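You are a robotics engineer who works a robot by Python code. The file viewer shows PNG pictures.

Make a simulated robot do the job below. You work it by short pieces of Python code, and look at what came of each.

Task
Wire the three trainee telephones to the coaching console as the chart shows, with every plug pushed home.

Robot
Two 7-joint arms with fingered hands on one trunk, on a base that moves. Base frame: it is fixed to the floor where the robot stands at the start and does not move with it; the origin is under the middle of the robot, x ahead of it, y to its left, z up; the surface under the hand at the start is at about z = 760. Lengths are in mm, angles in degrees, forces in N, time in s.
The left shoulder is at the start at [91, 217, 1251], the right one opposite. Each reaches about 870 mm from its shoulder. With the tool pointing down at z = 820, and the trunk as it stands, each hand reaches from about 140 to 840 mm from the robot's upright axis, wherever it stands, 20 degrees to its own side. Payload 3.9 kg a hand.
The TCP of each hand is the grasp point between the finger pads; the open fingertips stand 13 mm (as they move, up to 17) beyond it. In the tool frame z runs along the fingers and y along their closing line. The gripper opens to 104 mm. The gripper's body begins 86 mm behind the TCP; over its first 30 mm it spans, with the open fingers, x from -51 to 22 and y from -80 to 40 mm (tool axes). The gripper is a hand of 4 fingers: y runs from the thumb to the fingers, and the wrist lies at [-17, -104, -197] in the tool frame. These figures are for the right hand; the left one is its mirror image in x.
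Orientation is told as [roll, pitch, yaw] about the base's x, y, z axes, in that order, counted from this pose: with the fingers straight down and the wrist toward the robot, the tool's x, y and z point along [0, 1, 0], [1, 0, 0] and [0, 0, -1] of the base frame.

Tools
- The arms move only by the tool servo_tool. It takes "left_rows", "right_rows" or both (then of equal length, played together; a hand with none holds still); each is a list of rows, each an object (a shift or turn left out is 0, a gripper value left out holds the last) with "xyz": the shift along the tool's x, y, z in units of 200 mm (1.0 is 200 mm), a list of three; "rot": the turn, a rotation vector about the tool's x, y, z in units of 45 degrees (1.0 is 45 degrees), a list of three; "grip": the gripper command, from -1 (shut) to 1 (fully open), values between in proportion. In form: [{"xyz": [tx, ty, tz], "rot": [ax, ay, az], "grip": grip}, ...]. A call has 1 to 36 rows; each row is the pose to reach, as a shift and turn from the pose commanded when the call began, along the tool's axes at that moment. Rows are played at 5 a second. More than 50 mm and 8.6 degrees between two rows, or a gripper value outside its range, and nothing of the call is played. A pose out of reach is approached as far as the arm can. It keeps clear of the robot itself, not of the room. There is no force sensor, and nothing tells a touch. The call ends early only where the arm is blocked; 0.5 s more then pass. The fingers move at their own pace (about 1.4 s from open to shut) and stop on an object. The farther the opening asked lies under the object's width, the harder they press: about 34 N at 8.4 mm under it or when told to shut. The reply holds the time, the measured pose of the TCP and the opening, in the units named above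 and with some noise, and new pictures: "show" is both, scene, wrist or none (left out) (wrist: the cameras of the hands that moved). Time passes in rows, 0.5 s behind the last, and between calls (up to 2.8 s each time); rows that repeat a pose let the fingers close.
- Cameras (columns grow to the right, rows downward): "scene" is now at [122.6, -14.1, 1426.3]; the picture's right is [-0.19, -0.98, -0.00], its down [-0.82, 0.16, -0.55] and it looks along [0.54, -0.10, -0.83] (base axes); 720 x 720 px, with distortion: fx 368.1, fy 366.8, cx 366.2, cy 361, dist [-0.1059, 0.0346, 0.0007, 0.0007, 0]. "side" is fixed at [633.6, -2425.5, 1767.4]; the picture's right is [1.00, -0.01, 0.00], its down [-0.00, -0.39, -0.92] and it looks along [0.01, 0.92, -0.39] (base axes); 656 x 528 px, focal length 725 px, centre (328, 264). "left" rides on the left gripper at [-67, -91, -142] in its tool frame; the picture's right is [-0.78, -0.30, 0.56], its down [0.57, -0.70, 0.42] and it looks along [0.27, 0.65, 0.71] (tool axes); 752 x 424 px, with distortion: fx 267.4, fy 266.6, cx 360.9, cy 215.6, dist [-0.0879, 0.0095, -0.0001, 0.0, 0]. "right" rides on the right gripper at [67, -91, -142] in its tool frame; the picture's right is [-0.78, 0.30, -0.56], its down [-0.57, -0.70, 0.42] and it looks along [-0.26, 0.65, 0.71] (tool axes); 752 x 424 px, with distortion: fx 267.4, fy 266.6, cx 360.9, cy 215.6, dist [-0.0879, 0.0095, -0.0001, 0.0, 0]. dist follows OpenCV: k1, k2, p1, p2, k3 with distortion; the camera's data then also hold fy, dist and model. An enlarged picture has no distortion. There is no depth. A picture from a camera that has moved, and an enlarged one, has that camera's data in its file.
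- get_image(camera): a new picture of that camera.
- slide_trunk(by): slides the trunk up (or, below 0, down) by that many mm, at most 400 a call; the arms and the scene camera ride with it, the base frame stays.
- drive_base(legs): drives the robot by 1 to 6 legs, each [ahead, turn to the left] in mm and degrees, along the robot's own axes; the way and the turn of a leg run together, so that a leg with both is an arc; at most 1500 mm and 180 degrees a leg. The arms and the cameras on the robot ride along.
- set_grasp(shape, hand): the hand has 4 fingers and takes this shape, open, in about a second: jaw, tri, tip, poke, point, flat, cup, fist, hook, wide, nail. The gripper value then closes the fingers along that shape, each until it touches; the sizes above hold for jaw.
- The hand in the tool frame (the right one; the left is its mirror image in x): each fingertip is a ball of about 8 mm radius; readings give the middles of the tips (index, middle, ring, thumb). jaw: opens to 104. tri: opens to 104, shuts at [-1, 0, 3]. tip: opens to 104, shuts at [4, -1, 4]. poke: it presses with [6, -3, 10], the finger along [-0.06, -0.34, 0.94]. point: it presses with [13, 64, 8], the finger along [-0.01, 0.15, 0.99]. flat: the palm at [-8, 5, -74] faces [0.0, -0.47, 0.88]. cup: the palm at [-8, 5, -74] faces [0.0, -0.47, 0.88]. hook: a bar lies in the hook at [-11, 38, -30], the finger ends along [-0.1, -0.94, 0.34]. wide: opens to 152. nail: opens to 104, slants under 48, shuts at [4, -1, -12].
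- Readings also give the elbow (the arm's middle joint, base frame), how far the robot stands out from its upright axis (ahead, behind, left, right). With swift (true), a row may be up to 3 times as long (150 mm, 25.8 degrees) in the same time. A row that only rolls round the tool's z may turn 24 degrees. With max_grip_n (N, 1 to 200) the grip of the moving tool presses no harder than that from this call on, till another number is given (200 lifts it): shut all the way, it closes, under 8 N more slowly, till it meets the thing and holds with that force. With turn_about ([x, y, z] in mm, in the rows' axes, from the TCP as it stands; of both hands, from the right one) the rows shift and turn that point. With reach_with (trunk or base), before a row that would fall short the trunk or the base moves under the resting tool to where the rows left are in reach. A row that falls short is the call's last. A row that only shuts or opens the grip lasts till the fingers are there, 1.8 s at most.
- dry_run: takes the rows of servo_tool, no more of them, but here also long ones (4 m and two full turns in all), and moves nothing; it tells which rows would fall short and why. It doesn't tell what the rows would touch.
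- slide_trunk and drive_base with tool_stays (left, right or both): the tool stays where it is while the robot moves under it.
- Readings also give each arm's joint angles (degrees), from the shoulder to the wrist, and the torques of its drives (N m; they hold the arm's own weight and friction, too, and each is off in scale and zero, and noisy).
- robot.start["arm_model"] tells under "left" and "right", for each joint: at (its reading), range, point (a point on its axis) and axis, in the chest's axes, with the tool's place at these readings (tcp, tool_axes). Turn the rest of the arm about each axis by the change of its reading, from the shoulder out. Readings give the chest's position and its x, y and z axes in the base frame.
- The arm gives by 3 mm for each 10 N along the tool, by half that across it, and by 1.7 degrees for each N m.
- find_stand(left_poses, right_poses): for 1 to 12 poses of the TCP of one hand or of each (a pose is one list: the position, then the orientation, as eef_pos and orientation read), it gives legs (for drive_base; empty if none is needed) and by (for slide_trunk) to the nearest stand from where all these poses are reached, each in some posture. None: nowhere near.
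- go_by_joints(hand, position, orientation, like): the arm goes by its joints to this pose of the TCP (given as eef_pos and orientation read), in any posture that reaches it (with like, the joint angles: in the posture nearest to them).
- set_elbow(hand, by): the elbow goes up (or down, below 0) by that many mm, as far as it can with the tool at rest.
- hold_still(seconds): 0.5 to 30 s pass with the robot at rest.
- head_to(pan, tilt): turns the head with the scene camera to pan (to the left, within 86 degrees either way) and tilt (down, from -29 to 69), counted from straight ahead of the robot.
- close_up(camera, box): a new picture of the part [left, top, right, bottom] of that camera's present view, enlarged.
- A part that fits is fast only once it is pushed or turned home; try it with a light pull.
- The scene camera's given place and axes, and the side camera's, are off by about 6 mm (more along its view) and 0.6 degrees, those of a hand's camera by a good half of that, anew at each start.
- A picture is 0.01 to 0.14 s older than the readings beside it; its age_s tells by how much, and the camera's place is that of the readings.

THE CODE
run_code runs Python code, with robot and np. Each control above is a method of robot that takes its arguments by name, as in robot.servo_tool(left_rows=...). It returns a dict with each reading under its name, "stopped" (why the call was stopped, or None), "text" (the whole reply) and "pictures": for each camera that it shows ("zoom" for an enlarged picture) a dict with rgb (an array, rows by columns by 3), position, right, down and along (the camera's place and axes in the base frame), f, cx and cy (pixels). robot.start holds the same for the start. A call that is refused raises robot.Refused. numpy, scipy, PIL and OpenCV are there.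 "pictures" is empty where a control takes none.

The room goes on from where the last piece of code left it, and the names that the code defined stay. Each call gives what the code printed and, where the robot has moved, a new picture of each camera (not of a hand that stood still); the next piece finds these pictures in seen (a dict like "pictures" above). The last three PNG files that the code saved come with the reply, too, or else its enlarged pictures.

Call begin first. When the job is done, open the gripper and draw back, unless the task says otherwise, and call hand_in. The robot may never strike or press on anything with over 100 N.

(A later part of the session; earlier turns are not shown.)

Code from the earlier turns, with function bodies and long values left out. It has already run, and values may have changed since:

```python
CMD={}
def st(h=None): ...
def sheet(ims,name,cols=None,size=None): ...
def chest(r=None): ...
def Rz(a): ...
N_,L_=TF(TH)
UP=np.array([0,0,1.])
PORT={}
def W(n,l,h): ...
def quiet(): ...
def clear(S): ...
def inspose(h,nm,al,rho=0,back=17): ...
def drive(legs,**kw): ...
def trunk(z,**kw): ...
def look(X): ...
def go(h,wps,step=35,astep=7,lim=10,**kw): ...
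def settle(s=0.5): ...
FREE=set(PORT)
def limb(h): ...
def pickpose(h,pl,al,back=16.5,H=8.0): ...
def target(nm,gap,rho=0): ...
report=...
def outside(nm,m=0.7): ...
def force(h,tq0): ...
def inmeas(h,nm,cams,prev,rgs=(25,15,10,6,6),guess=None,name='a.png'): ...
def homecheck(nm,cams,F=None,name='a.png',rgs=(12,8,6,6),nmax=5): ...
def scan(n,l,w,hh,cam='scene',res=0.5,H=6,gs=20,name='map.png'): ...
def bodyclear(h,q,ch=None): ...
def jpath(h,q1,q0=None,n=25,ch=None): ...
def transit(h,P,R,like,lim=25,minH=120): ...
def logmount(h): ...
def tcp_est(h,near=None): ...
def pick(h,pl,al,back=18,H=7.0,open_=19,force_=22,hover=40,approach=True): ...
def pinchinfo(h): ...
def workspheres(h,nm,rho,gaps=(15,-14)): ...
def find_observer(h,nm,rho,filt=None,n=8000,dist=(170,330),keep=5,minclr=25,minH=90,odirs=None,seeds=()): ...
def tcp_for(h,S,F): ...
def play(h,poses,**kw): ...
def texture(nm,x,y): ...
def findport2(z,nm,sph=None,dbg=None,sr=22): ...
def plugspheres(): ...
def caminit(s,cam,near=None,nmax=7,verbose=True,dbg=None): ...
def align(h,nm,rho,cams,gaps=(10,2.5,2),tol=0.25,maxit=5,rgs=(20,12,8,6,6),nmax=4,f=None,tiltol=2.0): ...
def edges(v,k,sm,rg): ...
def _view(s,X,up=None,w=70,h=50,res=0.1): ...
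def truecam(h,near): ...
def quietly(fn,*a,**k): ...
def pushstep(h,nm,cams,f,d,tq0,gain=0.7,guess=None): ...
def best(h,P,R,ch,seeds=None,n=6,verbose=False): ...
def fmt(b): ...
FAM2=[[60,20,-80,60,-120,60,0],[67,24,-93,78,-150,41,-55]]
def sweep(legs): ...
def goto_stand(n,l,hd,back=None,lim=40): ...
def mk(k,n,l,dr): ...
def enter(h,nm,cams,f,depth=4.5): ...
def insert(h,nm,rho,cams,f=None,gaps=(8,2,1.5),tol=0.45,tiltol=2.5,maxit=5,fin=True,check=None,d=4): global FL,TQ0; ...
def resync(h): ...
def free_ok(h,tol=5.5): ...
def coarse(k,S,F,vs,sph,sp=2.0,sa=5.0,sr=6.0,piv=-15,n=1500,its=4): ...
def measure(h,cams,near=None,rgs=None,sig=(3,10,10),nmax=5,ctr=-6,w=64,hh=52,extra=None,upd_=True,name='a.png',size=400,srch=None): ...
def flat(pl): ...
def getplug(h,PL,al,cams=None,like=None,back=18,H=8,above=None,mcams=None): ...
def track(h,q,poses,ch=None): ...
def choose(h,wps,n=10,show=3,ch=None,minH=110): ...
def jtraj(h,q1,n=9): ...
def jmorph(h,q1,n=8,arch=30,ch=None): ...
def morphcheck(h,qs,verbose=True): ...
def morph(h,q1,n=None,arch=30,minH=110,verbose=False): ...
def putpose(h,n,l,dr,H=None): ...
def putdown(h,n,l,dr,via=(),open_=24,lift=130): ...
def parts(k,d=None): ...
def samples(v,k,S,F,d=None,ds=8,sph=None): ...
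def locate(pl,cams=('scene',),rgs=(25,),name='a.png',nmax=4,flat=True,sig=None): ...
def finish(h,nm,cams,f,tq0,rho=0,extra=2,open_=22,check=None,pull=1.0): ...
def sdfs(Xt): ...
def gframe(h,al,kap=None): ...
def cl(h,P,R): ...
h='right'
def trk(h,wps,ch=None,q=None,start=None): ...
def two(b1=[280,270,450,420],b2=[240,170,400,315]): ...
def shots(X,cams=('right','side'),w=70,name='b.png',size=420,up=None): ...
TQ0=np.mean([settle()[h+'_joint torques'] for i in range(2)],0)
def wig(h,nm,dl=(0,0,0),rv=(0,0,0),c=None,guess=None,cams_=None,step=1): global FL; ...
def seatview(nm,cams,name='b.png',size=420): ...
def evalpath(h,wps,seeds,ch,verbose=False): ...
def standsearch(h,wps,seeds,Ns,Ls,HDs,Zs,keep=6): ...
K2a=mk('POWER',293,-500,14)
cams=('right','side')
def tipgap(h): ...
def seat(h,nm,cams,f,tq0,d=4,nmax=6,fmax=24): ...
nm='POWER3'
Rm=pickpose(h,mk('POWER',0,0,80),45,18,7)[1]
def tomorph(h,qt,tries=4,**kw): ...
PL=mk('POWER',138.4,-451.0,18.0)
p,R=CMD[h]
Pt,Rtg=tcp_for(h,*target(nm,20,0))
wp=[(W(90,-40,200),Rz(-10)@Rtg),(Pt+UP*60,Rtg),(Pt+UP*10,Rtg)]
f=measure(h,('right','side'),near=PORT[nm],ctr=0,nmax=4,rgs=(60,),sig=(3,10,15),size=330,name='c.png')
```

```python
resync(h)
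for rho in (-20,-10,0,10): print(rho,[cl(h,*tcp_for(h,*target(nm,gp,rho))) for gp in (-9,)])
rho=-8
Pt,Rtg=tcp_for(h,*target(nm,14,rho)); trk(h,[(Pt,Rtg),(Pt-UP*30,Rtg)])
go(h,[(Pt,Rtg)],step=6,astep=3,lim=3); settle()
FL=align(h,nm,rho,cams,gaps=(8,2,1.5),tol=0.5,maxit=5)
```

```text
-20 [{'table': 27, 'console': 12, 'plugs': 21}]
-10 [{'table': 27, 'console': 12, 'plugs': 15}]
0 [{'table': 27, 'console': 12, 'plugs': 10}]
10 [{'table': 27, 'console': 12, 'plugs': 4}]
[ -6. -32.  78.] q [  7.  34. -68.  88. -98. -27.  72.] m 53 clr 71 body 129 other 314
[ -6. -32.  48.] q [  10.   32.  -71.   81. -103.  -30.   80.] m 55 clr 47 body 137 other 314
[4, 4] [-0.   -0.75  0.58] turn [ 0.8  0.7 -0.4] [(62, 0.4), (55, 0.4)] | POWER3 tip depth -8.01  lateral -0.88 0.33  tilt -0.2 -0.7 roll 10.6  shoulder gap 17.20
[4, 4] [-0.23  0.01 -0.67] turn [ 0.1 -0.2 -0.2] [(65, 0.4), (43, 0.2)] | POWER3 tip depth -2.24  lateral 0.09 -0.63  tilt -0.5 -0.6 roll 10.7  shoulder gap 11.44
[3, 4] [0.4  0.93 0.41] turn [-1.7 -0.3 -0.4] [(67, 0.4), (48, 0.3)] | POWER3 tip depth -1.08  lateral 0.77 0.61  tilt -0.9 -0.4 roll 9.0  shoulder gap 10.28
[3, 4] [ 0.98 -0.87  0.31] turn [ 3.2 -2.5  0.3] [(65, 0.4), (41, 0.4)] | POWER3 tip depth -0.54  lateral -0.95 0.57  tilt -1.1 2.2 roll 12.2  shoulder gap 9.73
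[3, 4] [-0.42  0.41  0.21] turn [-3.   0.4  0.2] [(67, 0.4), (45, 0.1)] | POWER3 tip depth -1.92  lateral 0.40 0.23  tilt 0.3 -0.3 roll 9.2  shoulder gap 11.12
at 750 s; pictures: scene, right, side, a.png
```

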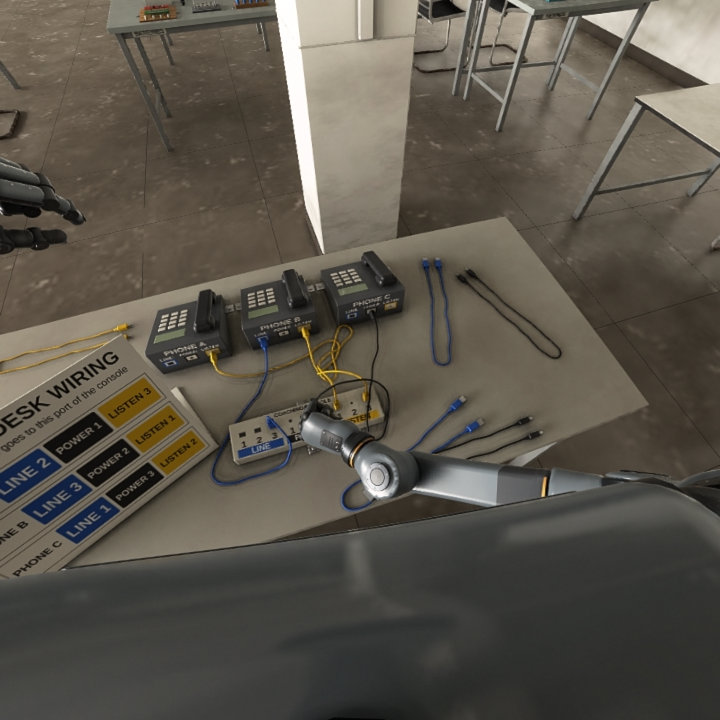

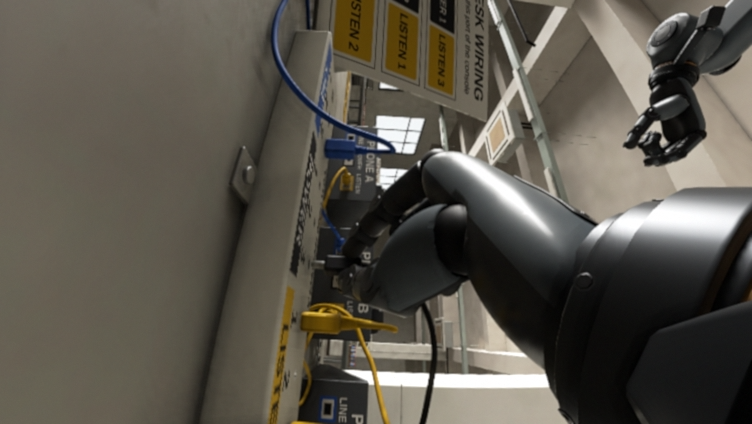

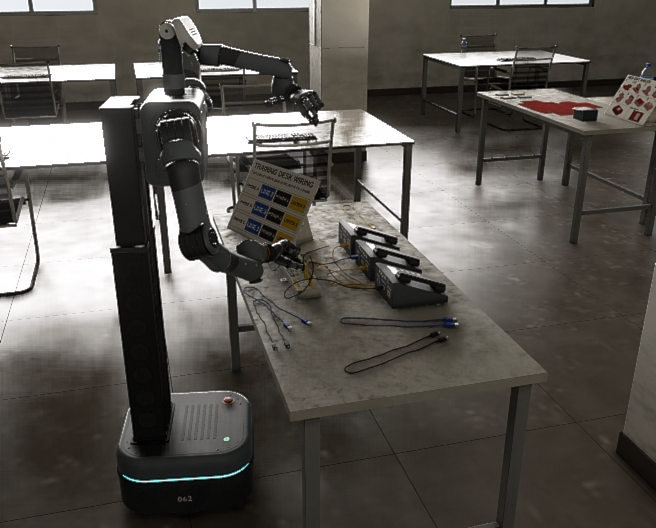

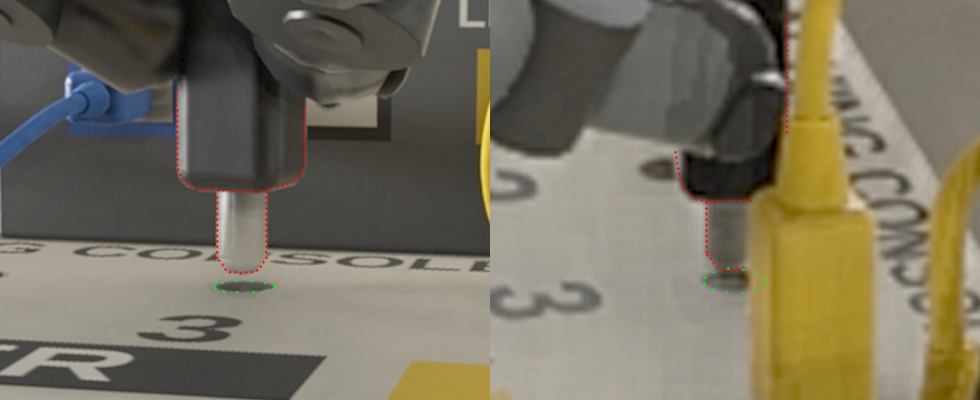

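```python
def pushin(h,nm,cams,d=3.5,nmax=6):
    global FL,TQ0
    FL,TQ0=enter(h,nm,cams,FL)
    if not FL['in']: print('NOT ENTERED'); return False
    FREE.discard(nm); FL=seat(h,nm,cams,FL,TQ0,d=d,nmax=nmax); return FL['gap']<0.6
print(pushin(h,nm,cams))
```

```text
enter F [ 2.5 -0.4 -2.8] | POWER3 tip depth 2.14  lateral -0.74 0.33  tilt 0.7 -4.0 roll 10.3  shoulder gap 7.03 | lag 2.3 tcp off [-0.5 -2.5  0.7] tips [[7.7, 10.1, 4.2], [-0.7, -9.6, 2.7]] 5.7 [(54, 0.4), (37, 0.4)]
push 3.5 lat [ 0.3 -1.5] F [ 6.  -0.3 -3.7] | POWER3 tip depth 3.38  lateral -0.43 0.29  tilt -1.0 -2.9 roll 8.5  shoulder gap 5.80 | lag 4.6 tcp off [-1.7 -0.3  1.3] tips [[7.6, 10.8, 3.7], [-1.0, -10.2, 2.5]] 5.7 [(48, 0.5), (33, 0.3)]
push 3.5 lat [-0.4 -1.1] F [10.7 -1.7 -2.8] | POWER3 tip depth 4.69  lateral -0.47 0.33  tilt -1.2 -2.7 roll 9.3  shoulder gap 4.49 | lag 6.8 tcp off [-3.3 -0.2  2.3] tips [[7.6, 10.8, 3.7], [-0.6, -10.2, 2.1]] 5.8 [(44, 0.4), (31, 0.4)]
push 3.5 lat [-0.4 -0.9] F [ 9.7 -2.  -3.3] | POWER3 tip depth 8.44  lateral 1.04 -0.34  tilt 0.9 -1.3 roll 8.0  shoulder gap 0.75 | lag 6.6 tcp off [-4.2 -0.9  3.8] tips [[7.6, 10.8, 3.7], [-0.6, -10.2, 2.1]] 5.8 [(46, 0.4), (37, 0.4)]
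push 3.5 lat [ 0.3 -0.4] F [14.  -3.6 -2.7] | POWER3 tip depth 10.07  lateral -1.05 0.48  tilt -2.4 0.5 roll 10.2  shoulder gap -0.88 | lag 8.4 tcp off [-6.7 -1.3  2.6] tips [[7.6, 10.8, 3.7], [-0.6, -10.2, 2.1]] 6.1 [(21, 0.2), (19, 0.5)]
True
at 762 s; pictures: scene, right, side, a.png
```

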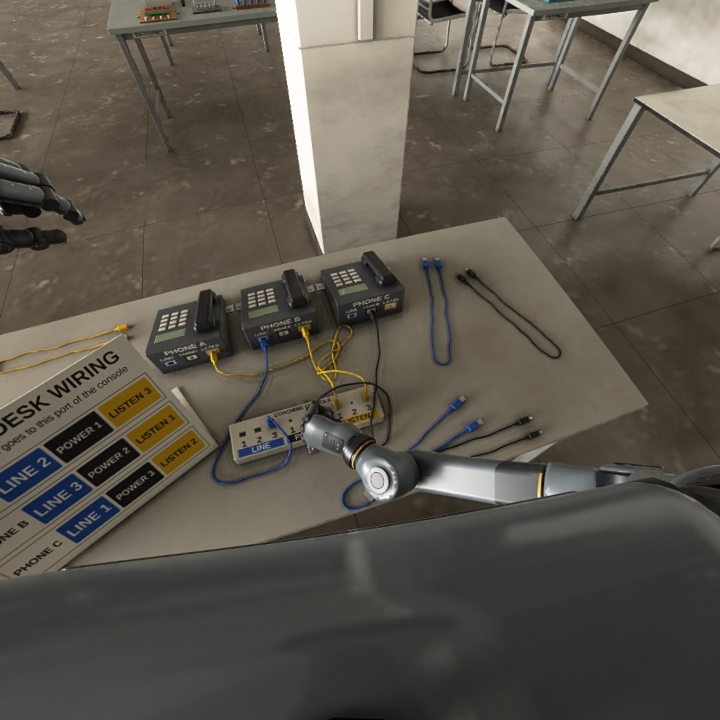

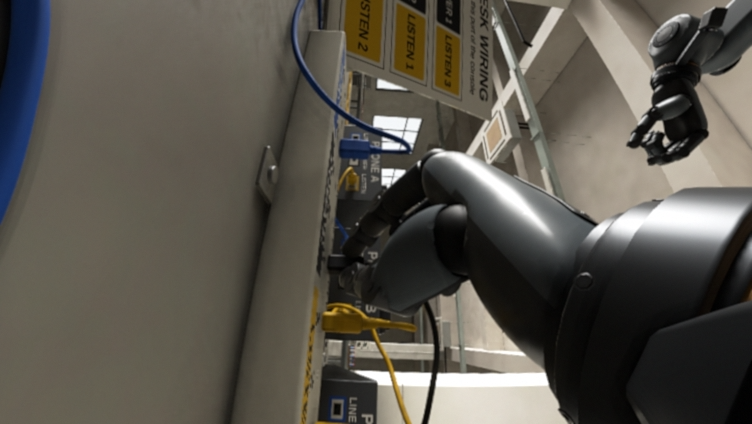

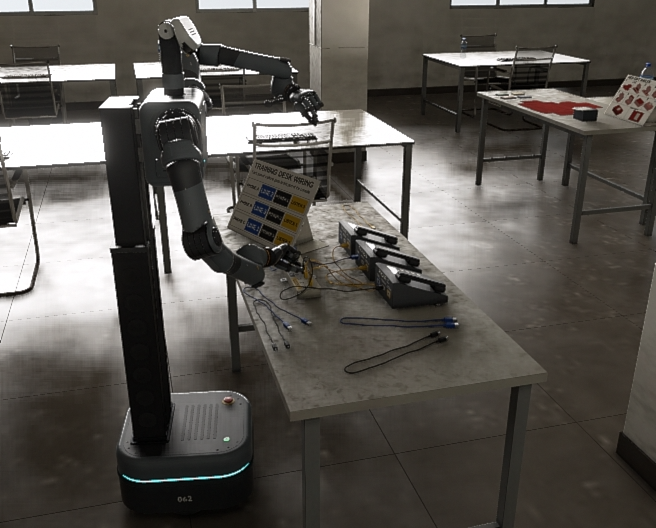

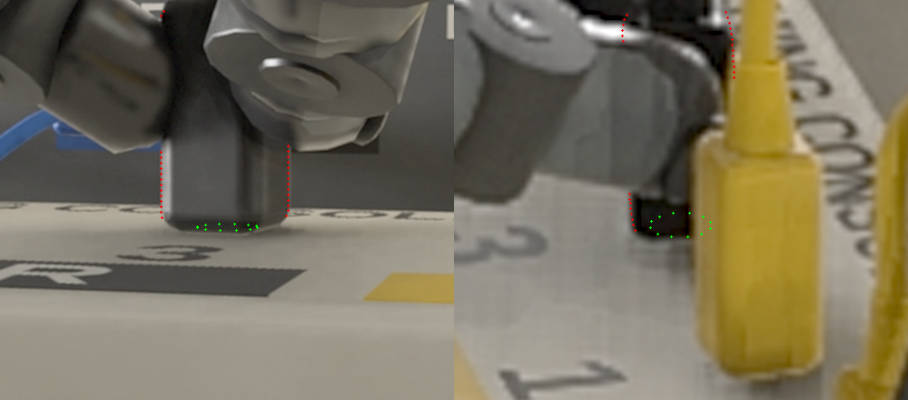

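```python
g=finish(h,nm,cams,FL,TQ0,rho,extra=0.5,open_=20)
p,R=CMD[h]; go(h,[(p+UP*110,R),(W(60,20,330),Rz(-30)@R)]); settle()
p,R=CMD[h]; r=go(h,[(W(230,-330,380),Rz(-60)@R)]); settle(); st(h)
look(W(20,-100,30)); two([230,270,490,500],[240,200,420,360]); sheet(g['ims'],'c.png',size=300)
```

```text
pressed 15.2 N, pulled -3.6 N
POWER3 tip depth 9.07  lateral -0.35 -1.16  tilt 0.3 -2.3 roll 13.0  shoulder gap 0.12
[(89, 0.4), (90, 0.6)]
right [869.3, -404.5, 1142.5] [-56.9, -14.6, -3.1] gap 22.4 q [48.5, 12.1, -35.6, 65.6, -36.7, -93.8, 25.8] elb [483.5, -454.1, 1153.8]
t 778.0 base [150.4, -249.0, 5.7] chest [149.3, -251.6, 1322.2] head [-9.0, 59.4]
at 779 s; pictures: scene, right, side, a.png, b.png, c.png
```

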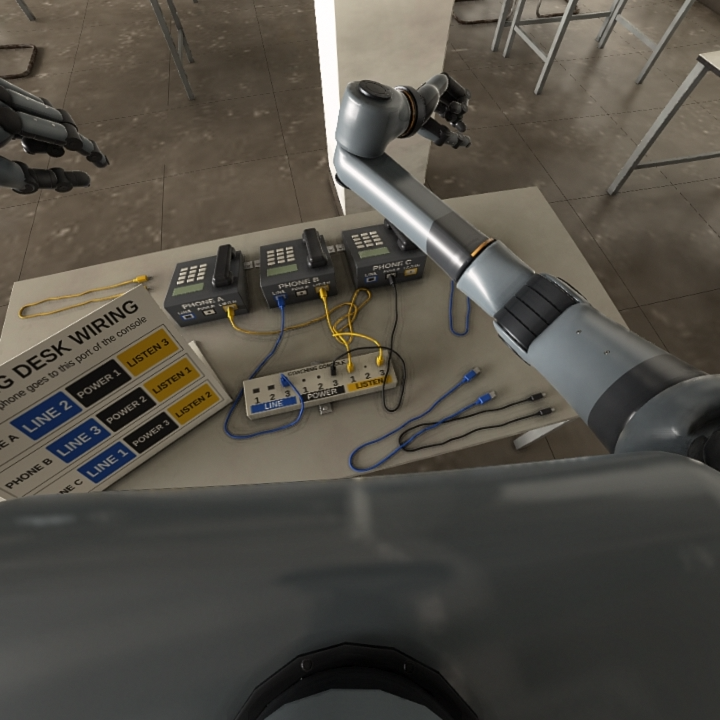

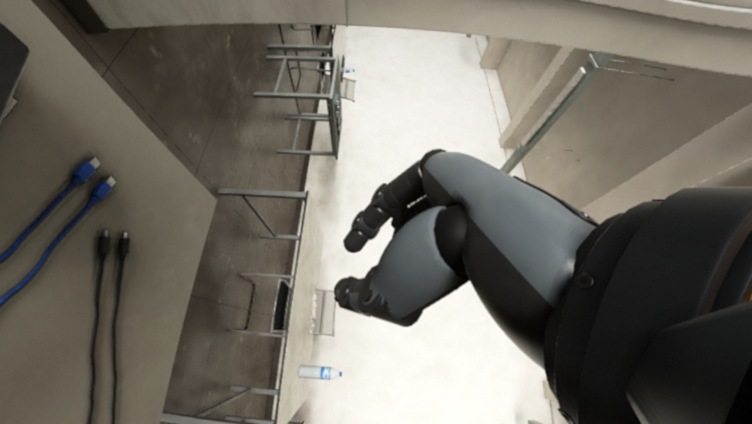

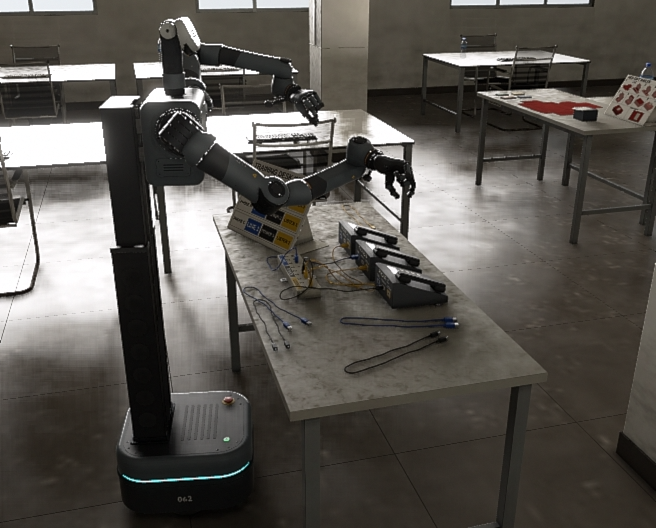

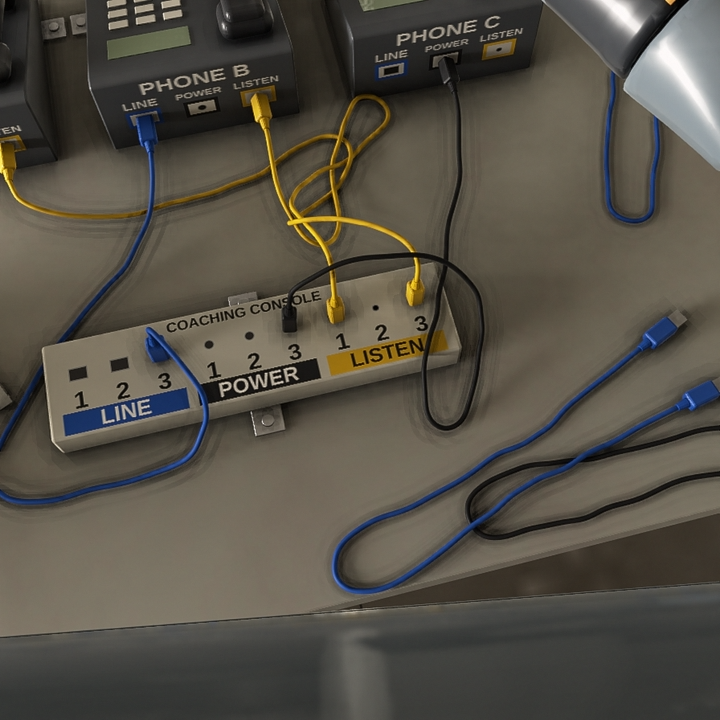

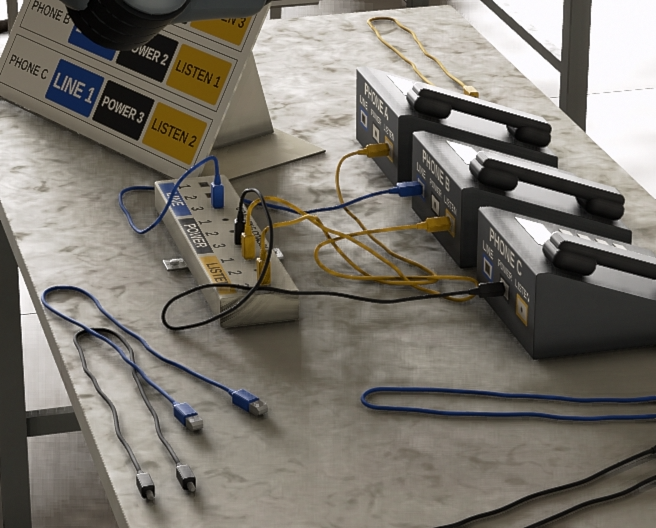

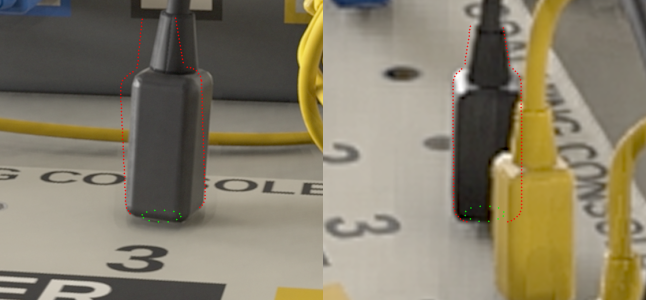

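```python
nm='BPOWER'
for rho in (0,15,25,35,45): print(rho,cl(h,*inspose(h,nm,58,rho)))
Pq,Rq=pickpose(h,K2a,58,18,7); Pi,Ri=inspose(h,nm,58,30)
wpsb=[(Pq+UP*100,Rq),(Pq,Rq),(Pq+UP*100,Rq),(W(150,-400,170),Rq),(W(130,-100,180),Ri),(Pi-N_*70+UP*100,Ri),(Pi-N_*30,Ri),(Pi+N_*8,Ri)]
res=standsearch(h,wpsb,FAM2,(-424,-400),(3,),(-9.5,0,10,20),(1200,1240),8); quiet()
```

```text
0 {'table': 38, 'B': 14, 'plugs': 8}
15 {'table': 32, 'B': 14, 'plugs': 2}
25 {'table': 27, 'B': 14, 'plugs': -1}
35 {'table': 22, 'B': 14, 'plugs': -7}
45 {'table': 17, 'B': 14, 'plugs': -7}
(-400, 3, 0, 1200) sc 31 ([66.0, 74.0, -88.0, 65.0, -118.0, 49.0, -51.0], [71.0, 30.0, -84.0, 71.0, -116.0, 68.0, 5.0]) m 31 clr 102 body 202
(-424, 3, 10, 1200) sc 29 ([58.0, 85.0, -84.0, 66.0, -114.0, 46.0, -52.0], [66.0, 43.0, -81.0, 76.0, -116.0, 68.0, 6.0]) m 29 clr 102 body 224
(-424, 3, 10, 1240) sc 27 ([55.0, 80.0, -86.0, 61.0, -116.0, 43.0, -49.0], [63.0, 39.0, -82.0, 71.0, -119.0, 65.0, 6.0]) m 27 clr 102 body 214
(-400, 3, 10, 1240) sc 26 ([54.0, 85.0, -85.0, 68.0, -119.0, 43.0, -45.0], [61.0, 41.0, -81.0, 77.0, -122.0, 67.0, 9.0]) m 26 clr 102 body 217
(-400, 3, 0, 1240) sc 25 ([64.0, 69.0, -90.0, 60.0, -119.0, 45.0, -49.0], [68.0, 26.0, -85.0, 65.0, -118.0, 65.0, 4.0]) m 25 clr 102 body 192
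(-424, 3, 0, 1200) sc 25 ([68.0, 69.0, -89.0, 57.0, -115.0, 48.0, -55.0], [73.0, 27.0, -85.0, 64.0, -113.0, 66.0, 0.0]) m 25 clr 101 body 198
(-424, 3, 20, 1240) sc 24 ([43.0, 93.0, -82.0, 66.0, -112.0, 37.0, -46.0], [55.0, 54.0, -76.0, 82.0, -121.0, 66.0, 10.0]) m 24 clr 102 body 226
(-400, 3, 10, 1200) sc 24 ([55.0, 89.0, -82.0, 73.0, -117.0, 47.0, -48.0], [64.0, 45.0, -79.0, 82.0, -119.0, 70.0, 10.0]) m 24 clr 102 body 222
at 779 s; pictures: n.png
```

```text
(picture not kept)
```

```python
for rho in (-10,-5,0,5,10): print(rho,cl(h,*inspose(h,nm,58,rho)))
Pi,Ri=inspose(h,nm,58,3)
wpsb=[(Pq+UP*100,Rq),(Pq,Rq),(Pq+UP*100,Rq),(W(150,-400,170),Rq),(W(130,-100,180),Ri),(Pi-N_*70+UP*100,Ri),(Pi-N_*30,Ri),(Pi+N_*8,Ri)]
res=standsearch(h,wpsb,FAM2,(-424,),(3,),(-9.5,0,5,10,20),(1160,1200,1240),8); quiet()
```

```text
-10 {'table': 40, 'B': 14, 'plugs': 7}
-5 {'table': 39, 'B': 14, 'plugs': 9}
0 {'table': 38, 'B': 14, 'plugs': 8}
5 {'table': 37, 'B': 14, 'plugs': 5}
10 {'table': 35, 'B': 14, 'plugs': 3}
(-424, 3, -9.5, 1160) sc 14 ([77.0, 55.0, -91.0, 49.0, -111.0, 52.0, -61.0], [85.0, -7.0, -90.0, 29.0, -119.0, 85.0, -12.0]) m 14 clr 94 body 145
(-424, 3, 5, 1240) sc 13 ([61.0, 72.0, -89.0, 57.0, -116.0, 44.0, -51.0], [70.0, 12.0, -85.0, 44.0, -129.0, 86.0, -1.0]) m 13 clr 96 body 167
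(-424, 3, 0, 1200) sc 12 ([68.0, 69.0, -89.0, 57.0, -114.0, 48.0, -55.0], [76.0, 7.0, -87.0, 43.0, -125.0, 87.0, -4.0]) m 12 clr 95 body 167
(-424, 3, 0, 1240) sc 12 ([65.0, 64.0, -90.0, 51.0, -115.0, 44.0, -54.0], [73.0, 2.0, -88.0, 33.0, -127.0, 83.0, -6.0]) m 12 clr 95 body 153
(-424, 3, 10, 1240) sc 11 ([56.0, 80.0, -86.0, 61.0, -115.0, 43.0, -49.0], [67.0, 20.0, -83.0, 53.0, -131.0, 88.0, 2.0]) m 11 clr 97 body 180
(-424, 3, 5, 1200) sc 10 ([63.0, 77.0, -87.0, 62.0, -115.0, 47.0, -53.0], [73.0, 16.0, -85.0, 52.0, -127.0, 90.0, -0.0]) m 10 clr 96 body 179
(-424, 3, 0, 1160) sc 9 ([71.0, 73.0, -88.0, 61.0, -114.0, 52.0, -57.0], [80.0, 11.0, -87.0, 50.0, -122.0, 91.0, -3.0]) m 9 clr 96 body 177
(-424, 3, 10, 1200) sc 7 ([58.0, 85.0, -84.0, 66.0, -114.0, 46.0, -52.0], [70.0, 25.0, -82.0, 60.0, -129.0, 93.0, 3.0]) m 7 clr 97 body 192
at 779 s; pictures: n.png
```

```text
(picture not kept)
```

```python
for al in (50,54,58,64):
    Pq,Rq=pickpose(h,K2a,al,18,7); Pi,Ri=inspose(h,nm,al,0)
    wpsb=[(Pq+UP*100,Rq),(Pq,Rq),(Pq+UP*100,Rq),(W(150,-400,170),Rq),(W(130,-100,180),Ri),(Pi-N_*70+UP*100,Ri),(Pi-N_*30,Ri),(Pi+N_*8,Ri)]
    print(al,cl(h,Pi,Ri),cl(h,Pq,Rq)); res=standsearch(h,wpsb,FAM2,(-424,),(3,),(5,),(1200,1240),2)
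w=sweep([[0,14.5]]); print(w)
if w[0]>40: drive([[0,14.5]])
look(W(250,-450,0)); st(h); st('left'); quiet()
```

```text
50 {'table': 30, 'B': 16, 'plugs': 7} {'table': -1}
(-424, 3, 5, 1240) sc 8 ([59.0, 75.0, -88.0, 62.0, -123.0, 37.0, -39.0], [67.0, 10.0, -83.0, 47.0, -141.0, 89.0, 6.0]) m 8 clr 83 body 160
(-424, 3, 5, 1200) sc 5 ([60.0, 80.0, -86.0, 67.0, -121.0, 41.0, -42.0], [70.0, 15.0, -83.0, 55.0, -138.0, 93.0, 6.0]) m 5 clr 83 body 174
54 {'table': 34, 'B': 15, 'plugs': 7} {'table': 3}
(-424, 3, 5, 1240) sc 9 ([60.0, 74.0, -88.0, 59.0, -119.0, 40.0, -46.0], [69.0, 10.0, -84.0, 44.0, -136.0, 88.0, 2.0]) m 9 clr 85 body 161
(-424, 3, 5, 1200) sc 6 ([62.0, 79.0, -86.0, 64.0, -118.0, 44.0, -48.0], [72.0, 15.0, -84.0, 52.0, -133.0, 93.0, 3.0]) m 6 clr 85 body 175
58 {'table': 38, 'B': 14, 'plugs': 8} {'table': 7}
(-424, 3, 5, 1240) sc 10 ([61.0, 72.0, -89.0, 57.0, -116.0, 44.0, -51.0], [70.0, 9.0, -86.0, 41.0, -131.0, 88.0, -3.0]) m 10 clr 86 body 162
(-424, 3, 5, 1200) sc 7 ([63.0, 77.0, -87.0, 62.0, -115.0, 47.0, -53.0], [73.0, 14.0, -85.0, 49.0, -128.0, 92.0, -1.0]) m 7 clr 86 body 175
64 {'table': 40, 'B': 12, 'plugs': 8} {'table': 9}
(-424, 3, 5, 1240) sc 11 ([63.0, 70.0, -89.0, 52.0, -112.0, 49.0, -59.0], [72.0, 6.0, -87.0, 34.0, -124.0, 87.0, -10.0]) m 11 clr 88 body 160
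(-424, 3, 5, 1200) sc 8 ([65.0, 74.0, -88.0, 57.0, -112.0, 53.0, -60.0], [75.0, 12.0, -87.0, 43.0, -122.0, 92.0, -8.0]) m 8 clr 88 body 174
(np.float64(222.2944762245886), 'chart')
stand [-425.    2.] 4.8 z 1322.8
right [886.5, -219.8, 1142.4] [-56.9, -14.7, 11.5] gap 22.4 q [48.5, 12.1, -35.5, 65.6, -36.7, -93.8, 25.8] elb [526.6, -362.5, 1150.7]
t 782.0 base [148.7, -252.7, 19.8] chest [148.6, -251.7, 1321.8] head [-43.9, 46.3]
left [522.5, 174.9, 1259.0] [20.3, -36.2, -52.2] gap 22.8 q [46.2, 122.8, -49.8, 116.6, -164.0, -42.7, -107.3] elb [41.2, 217.1, 1460.4]
t 782.0 base [148.7, -252.7, 19.8] chest [148.6, -251.7, 1321.8] head [-43.9, 46.3]
at 782 s; pictures: scene, right, left, side, n.png
```

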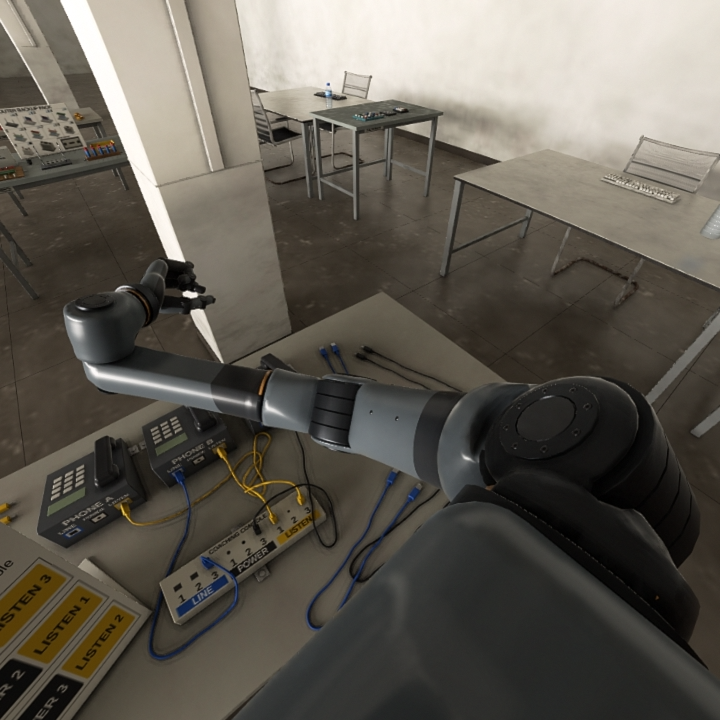

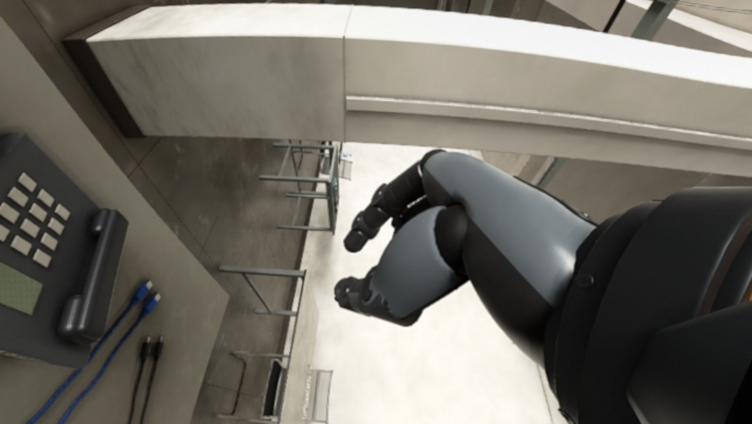

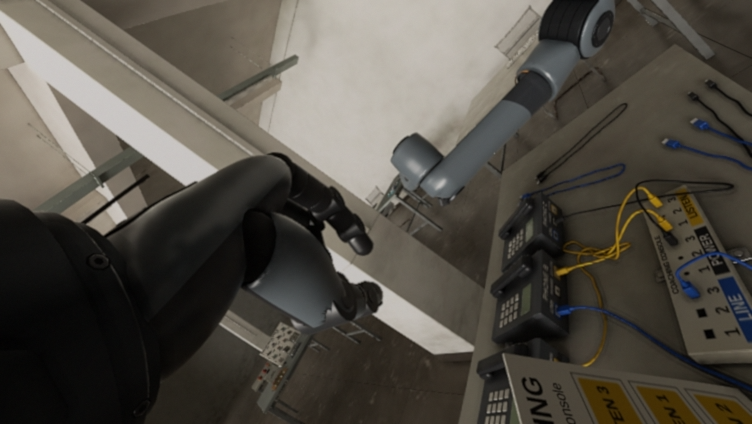

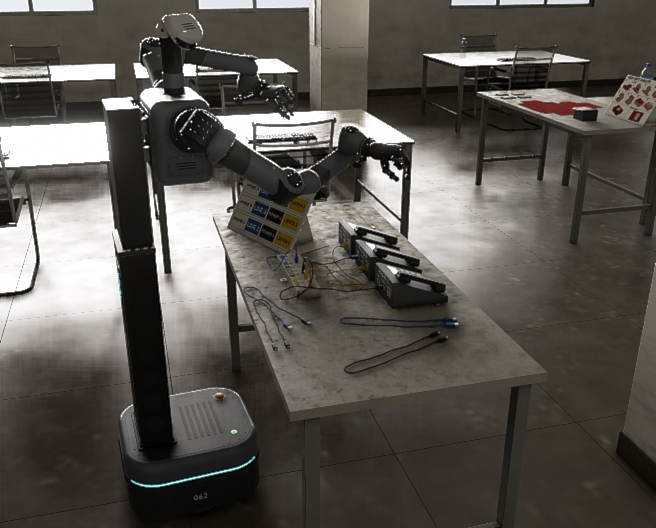

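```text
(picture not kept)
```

```python
al=60
Pq,Rq=pickpose(h,K2a,al,18,7); Pi,Ri=inspose(h,nm,al,0)
wpsb=[(Pq+UP*100,Rq),(Pq,Rq),(Pq+UP*100,Rq),(W(150,-400,170),Rq),(W(130,-100,180),Ri),(Pi-N_*70+UP*100,Ri),(Pi-N_*30,Ri),(Pi+N_*8,Ri)]
c,C=chest(); ch=(c+UP*(1240-c[2]),C)
o=evalpath(h,[(Pq+UP*170,Rq)]+wpsb,FAM2,ch); print(o[0],o[1].round())
r=tomorph(h,o[1])
def hoverloc(h,PL,al,cams,hgt=70,side=22,rgs=(50,),flat_=True):
    P,R=pickpose(h,PL,al,18,7); a=PL['F'][:,0]; th=np.cross(UP,a)*(1 if h=='right' else -1)
    if go(h,[(P+UP*hgt+th*side-a*8,R)]) is None: return None
    settle(); return locate(flat(PL),cams,rgs=rgs,flat=flat_,name='a.png')
if r is not None:
    S=limb('left'); S[:,2]-=85; print(clear(S)[:2]); trunk(1240)
    PL=hoverloc(h,K2a,al,('right','scene'))
```

```text
10.669909966359427 [  66.   78.  -86.   62. -113.   52.  -58.]
morph 7 env,other,body,H [147. 268. 138. 237.]
  posture differs [ 48.5  44.1 -66.8  87.4 -27.2 -85.4  28.7] [ 33.  28. -41.  83. -48. -74.  14.]
morph 6 env,other,body,H [156. 311. 215. 256.]
right [952.8, -566.5, 1024.4] [28.7, 9.1, -76.9] gap 22.4 q [65.5, 78.7, -84.8, 62.5, -113.1, 52.3, -57.8] elb [533.8, -612.1, 1344.9]
t 792.0 base [148.7, -252.7, 19.8] chest [148.3, -252.2, 1326.1] head [-43.9, 46.3]
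(np.float64(143.79430169663576), 'chart')
plug at [ 287.6 -498.9    6.5] dir 15.8 pitch 1.9 roll -0.7 [(99, 1.0), (125, 0.2)]
at 795 s; pictures: scene, right, left, side, a.png
```

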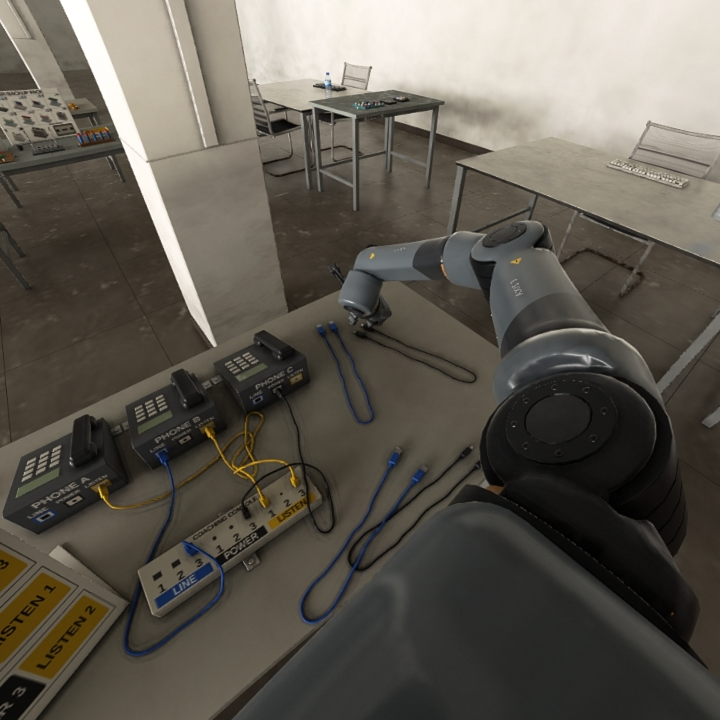

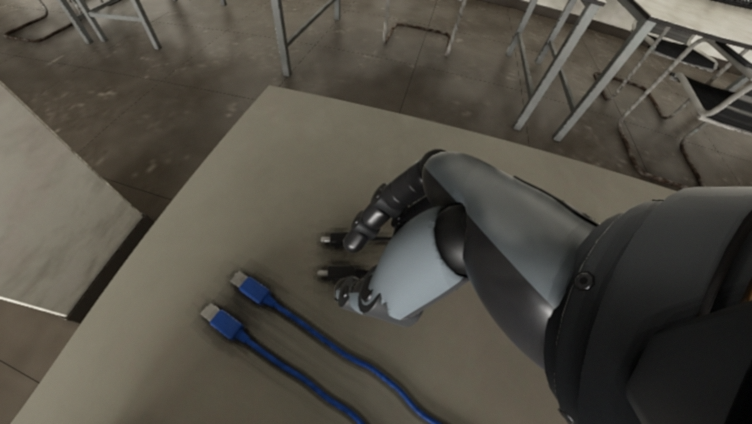

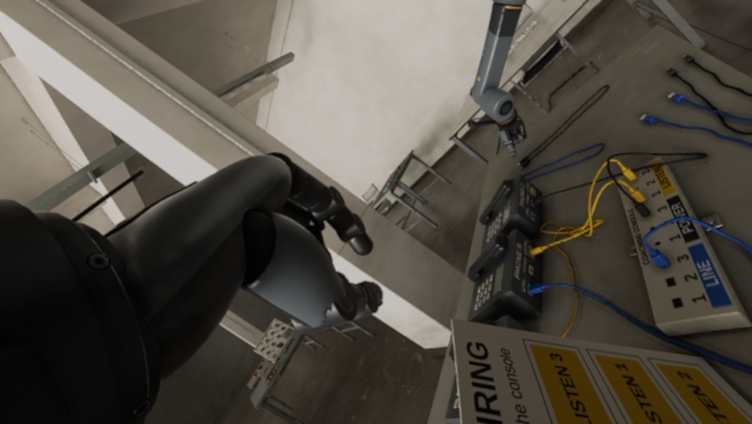

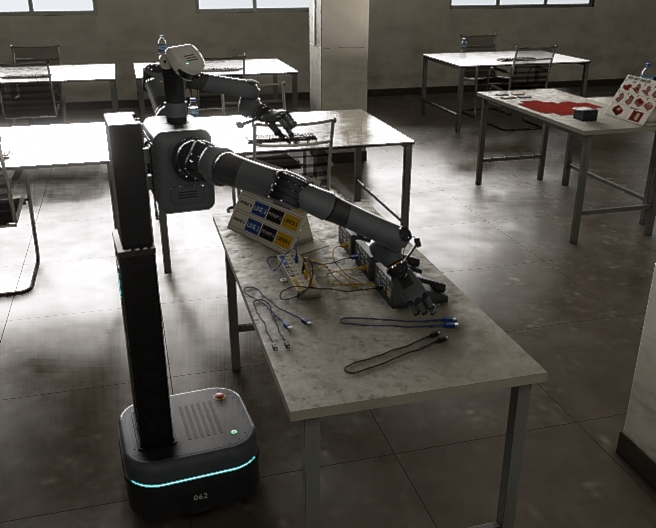

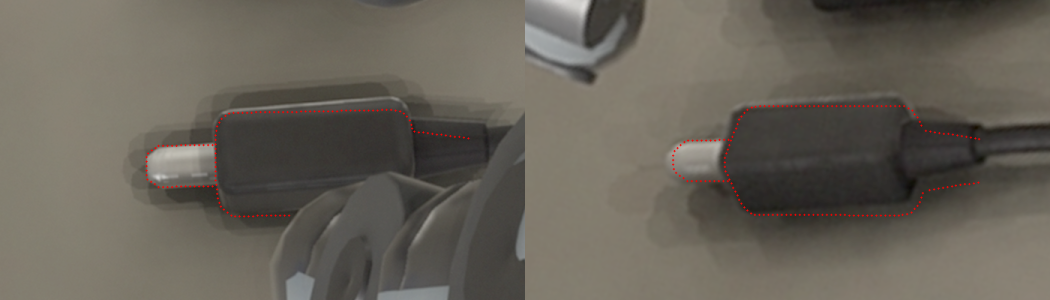

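```python
PL=locate(flat(PL),('right',),rgs=(35,),flat=True,name='b.png')
if PL['rms'][0][1]<0.7 and pick(h,PL,al,back=18,H=7):
    f=measure(h,('right','side'),rgs=(30,),nmax=3,name='a.png',size=330); pinchinfo(h)
```

```text
plug at [ 287.6 -499.3    6.1] dir 19.5 pitch 0.3 roll -1.6 [(102, 0.5)]
tcp error [ 1.8 -0.9  0.8]
at table: off [-0.3  0.3  2.1] [[7.9, 15.1, 3.1], [0.5, -18.5, 3.5]]
closed: off [0.6 2.5 1.6] [[6.2, 7.4, 4.5], [-1.8, -11.2, 2.6]] 5.0
lifted [[6.6, 8.3, 3.9], [-0.1, -12.7, 2.6]] 6.2
right located on [] [0. 0. 0.] maxres 0
side located on ['CLISTEN', 'CLINE', 'BPOWER'] [-0.3 -0.3  0.3] maxres 0.16
shift in plug axes [ 1.71 -4.61 -1.73] turn [ 2.4 -0.3 -1.2] [(80, 0.5), (14, 0.3)]
pinch in plug frame [-19.8   5.3   1.6] alpha 59.1 u [0.27 0.96 0.06]
at 805 s; pictures: scene, right, side, b.png, a.png
```

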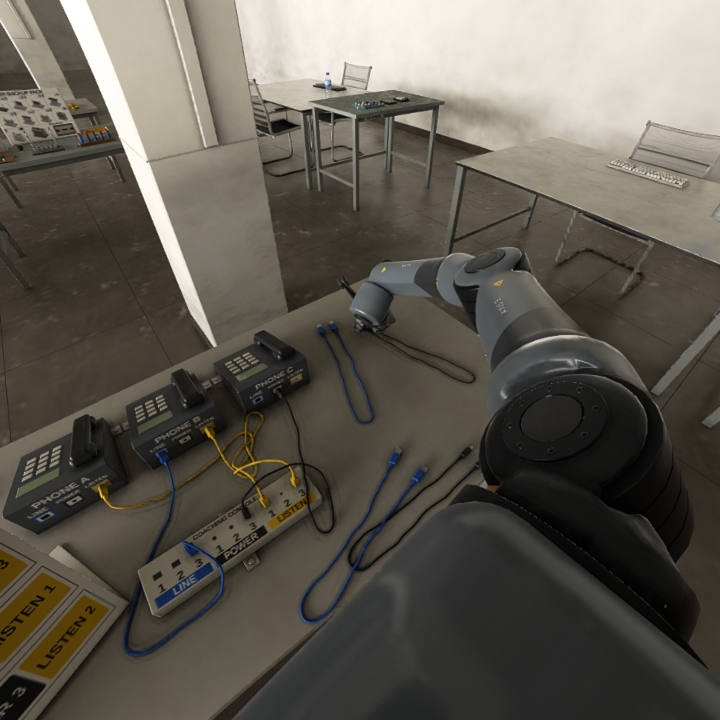

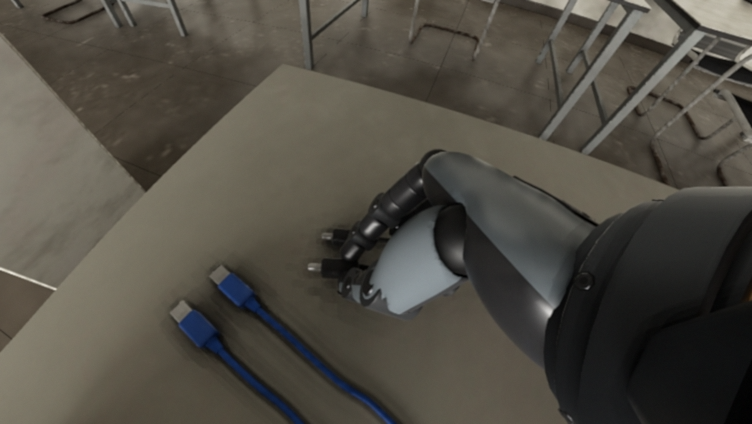

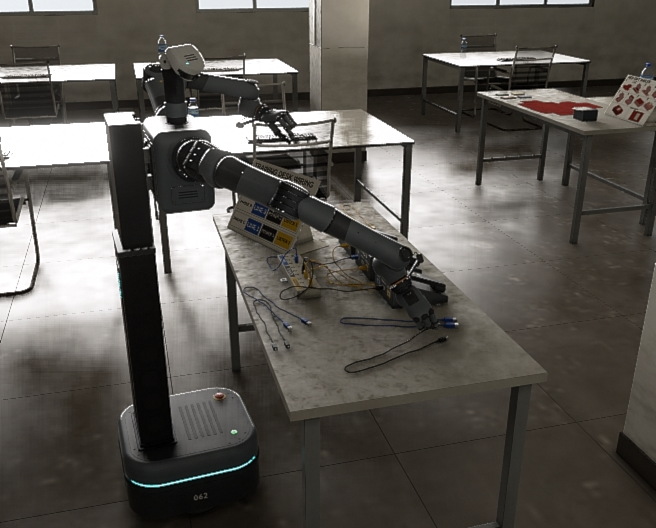

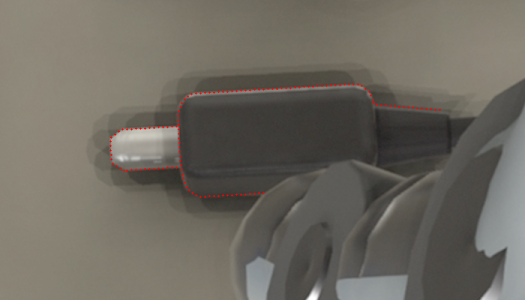

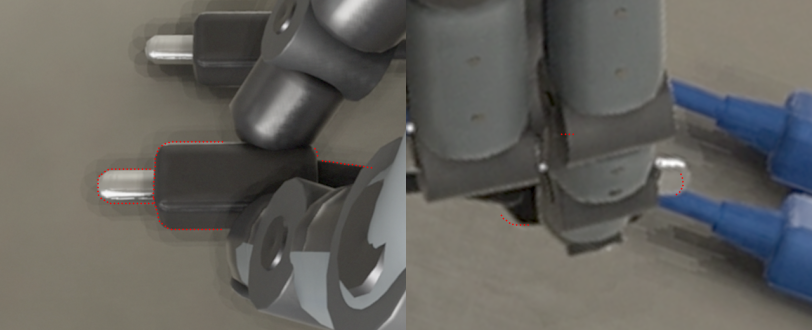

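```python
nm='BPOWER'; rho=0; resync(h)
Pt,Rtg=tcp_for(h,*target(nm,20,rho)); p,R=CMD[h]
print(cl(h,*tcp_for(h,*target(nm,-9,rho))))
wp=[(p+UP*70-N_*20,R),(W(160,-420,160),R),(W(130,-100,180),Rtg),(Pt-N_*40+UP*110,Rtg),(Pt-N_*15+UP*20,Rtg),(Pt,Rtg)]
trk(h,wp); r=go(h,wp,step=20,lim=6); settle(); st(h); print(tipgap(h))
cams=('right','side')
f=measure(h,cams,near=PORT[nm],ctr=0,nmax=4,rgs=(60,),sig=(3,10,10),size=400); report(f,nm); pinchinfo(h)
```

```text
{'table': 42, 'B': 15, 'plugs': 8}
[ 247. -505.  106.] q [  58.   77.  -86.   63. -116.   42.  -56.] m 36 clr 136 body 265 other 311
[ 160. -420.  160.] q [  63.   94.  -86.  100. -127.   57.  -36.] m 37 clr 179 body 280 other 311
[ 130. -100.  180.] q [  74.   45.  -79.   95. -124.  106.    6.] m 9 clr 226 body 230 other 251
[127.  -1. 152.] q [  75.   26.  -79.   78. -126.  108.    8.] m 7 clr 146 body 197 other 170
[152.  -1.  62.] q [  69.   17.  -83.   62. -132.   97.    5.] m 10 clr 100 body 176 other 225
[167.  -1.  42.] q [  68.   14.  -83.   54. -133.   94.    2.] m 21 clr 90 body 169 other 241
right [721.8, -104.2, 804.4] [29.5, 9.3, -90.5] gap 5.1 q [71.9, 14.1, -90.1, 54.0, -125.6, 91.0, 4.2] elb [559.5, -321.7, 1153.6]
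t 815.1 base [148.7, -252.7, 19.8] chest [150.1, -252.4, 1238.3] head [-43.9, 46.3]
7.172613145694207
right located on ['BPOWER', 'CLINE', 'CLISTEN'] [ 0.9  0.4 -0.5] maxres 0.13
side located on ['BPOWER', 'CLINE', 'APOWER', 'POWER1'] [0.1 0.3 0.1] maxres 0.17
shift in plug axes [ 0.44  1.22 -1.27] turn [-3.   5.3  3.2] [(91, 0.3), (82, 0.4)]
BPOWER tip depth -19.62  lateral 1.86 -2.01  tilt 3.5 -5.2 roll 1.1  shoulder gap 28.76
pinch in plug frame [-18.6   3.   -0.2] alpha 62.7 u [0.37 0.93 0.06]
at 815 s; pictures: scene, right, side, a.png
```

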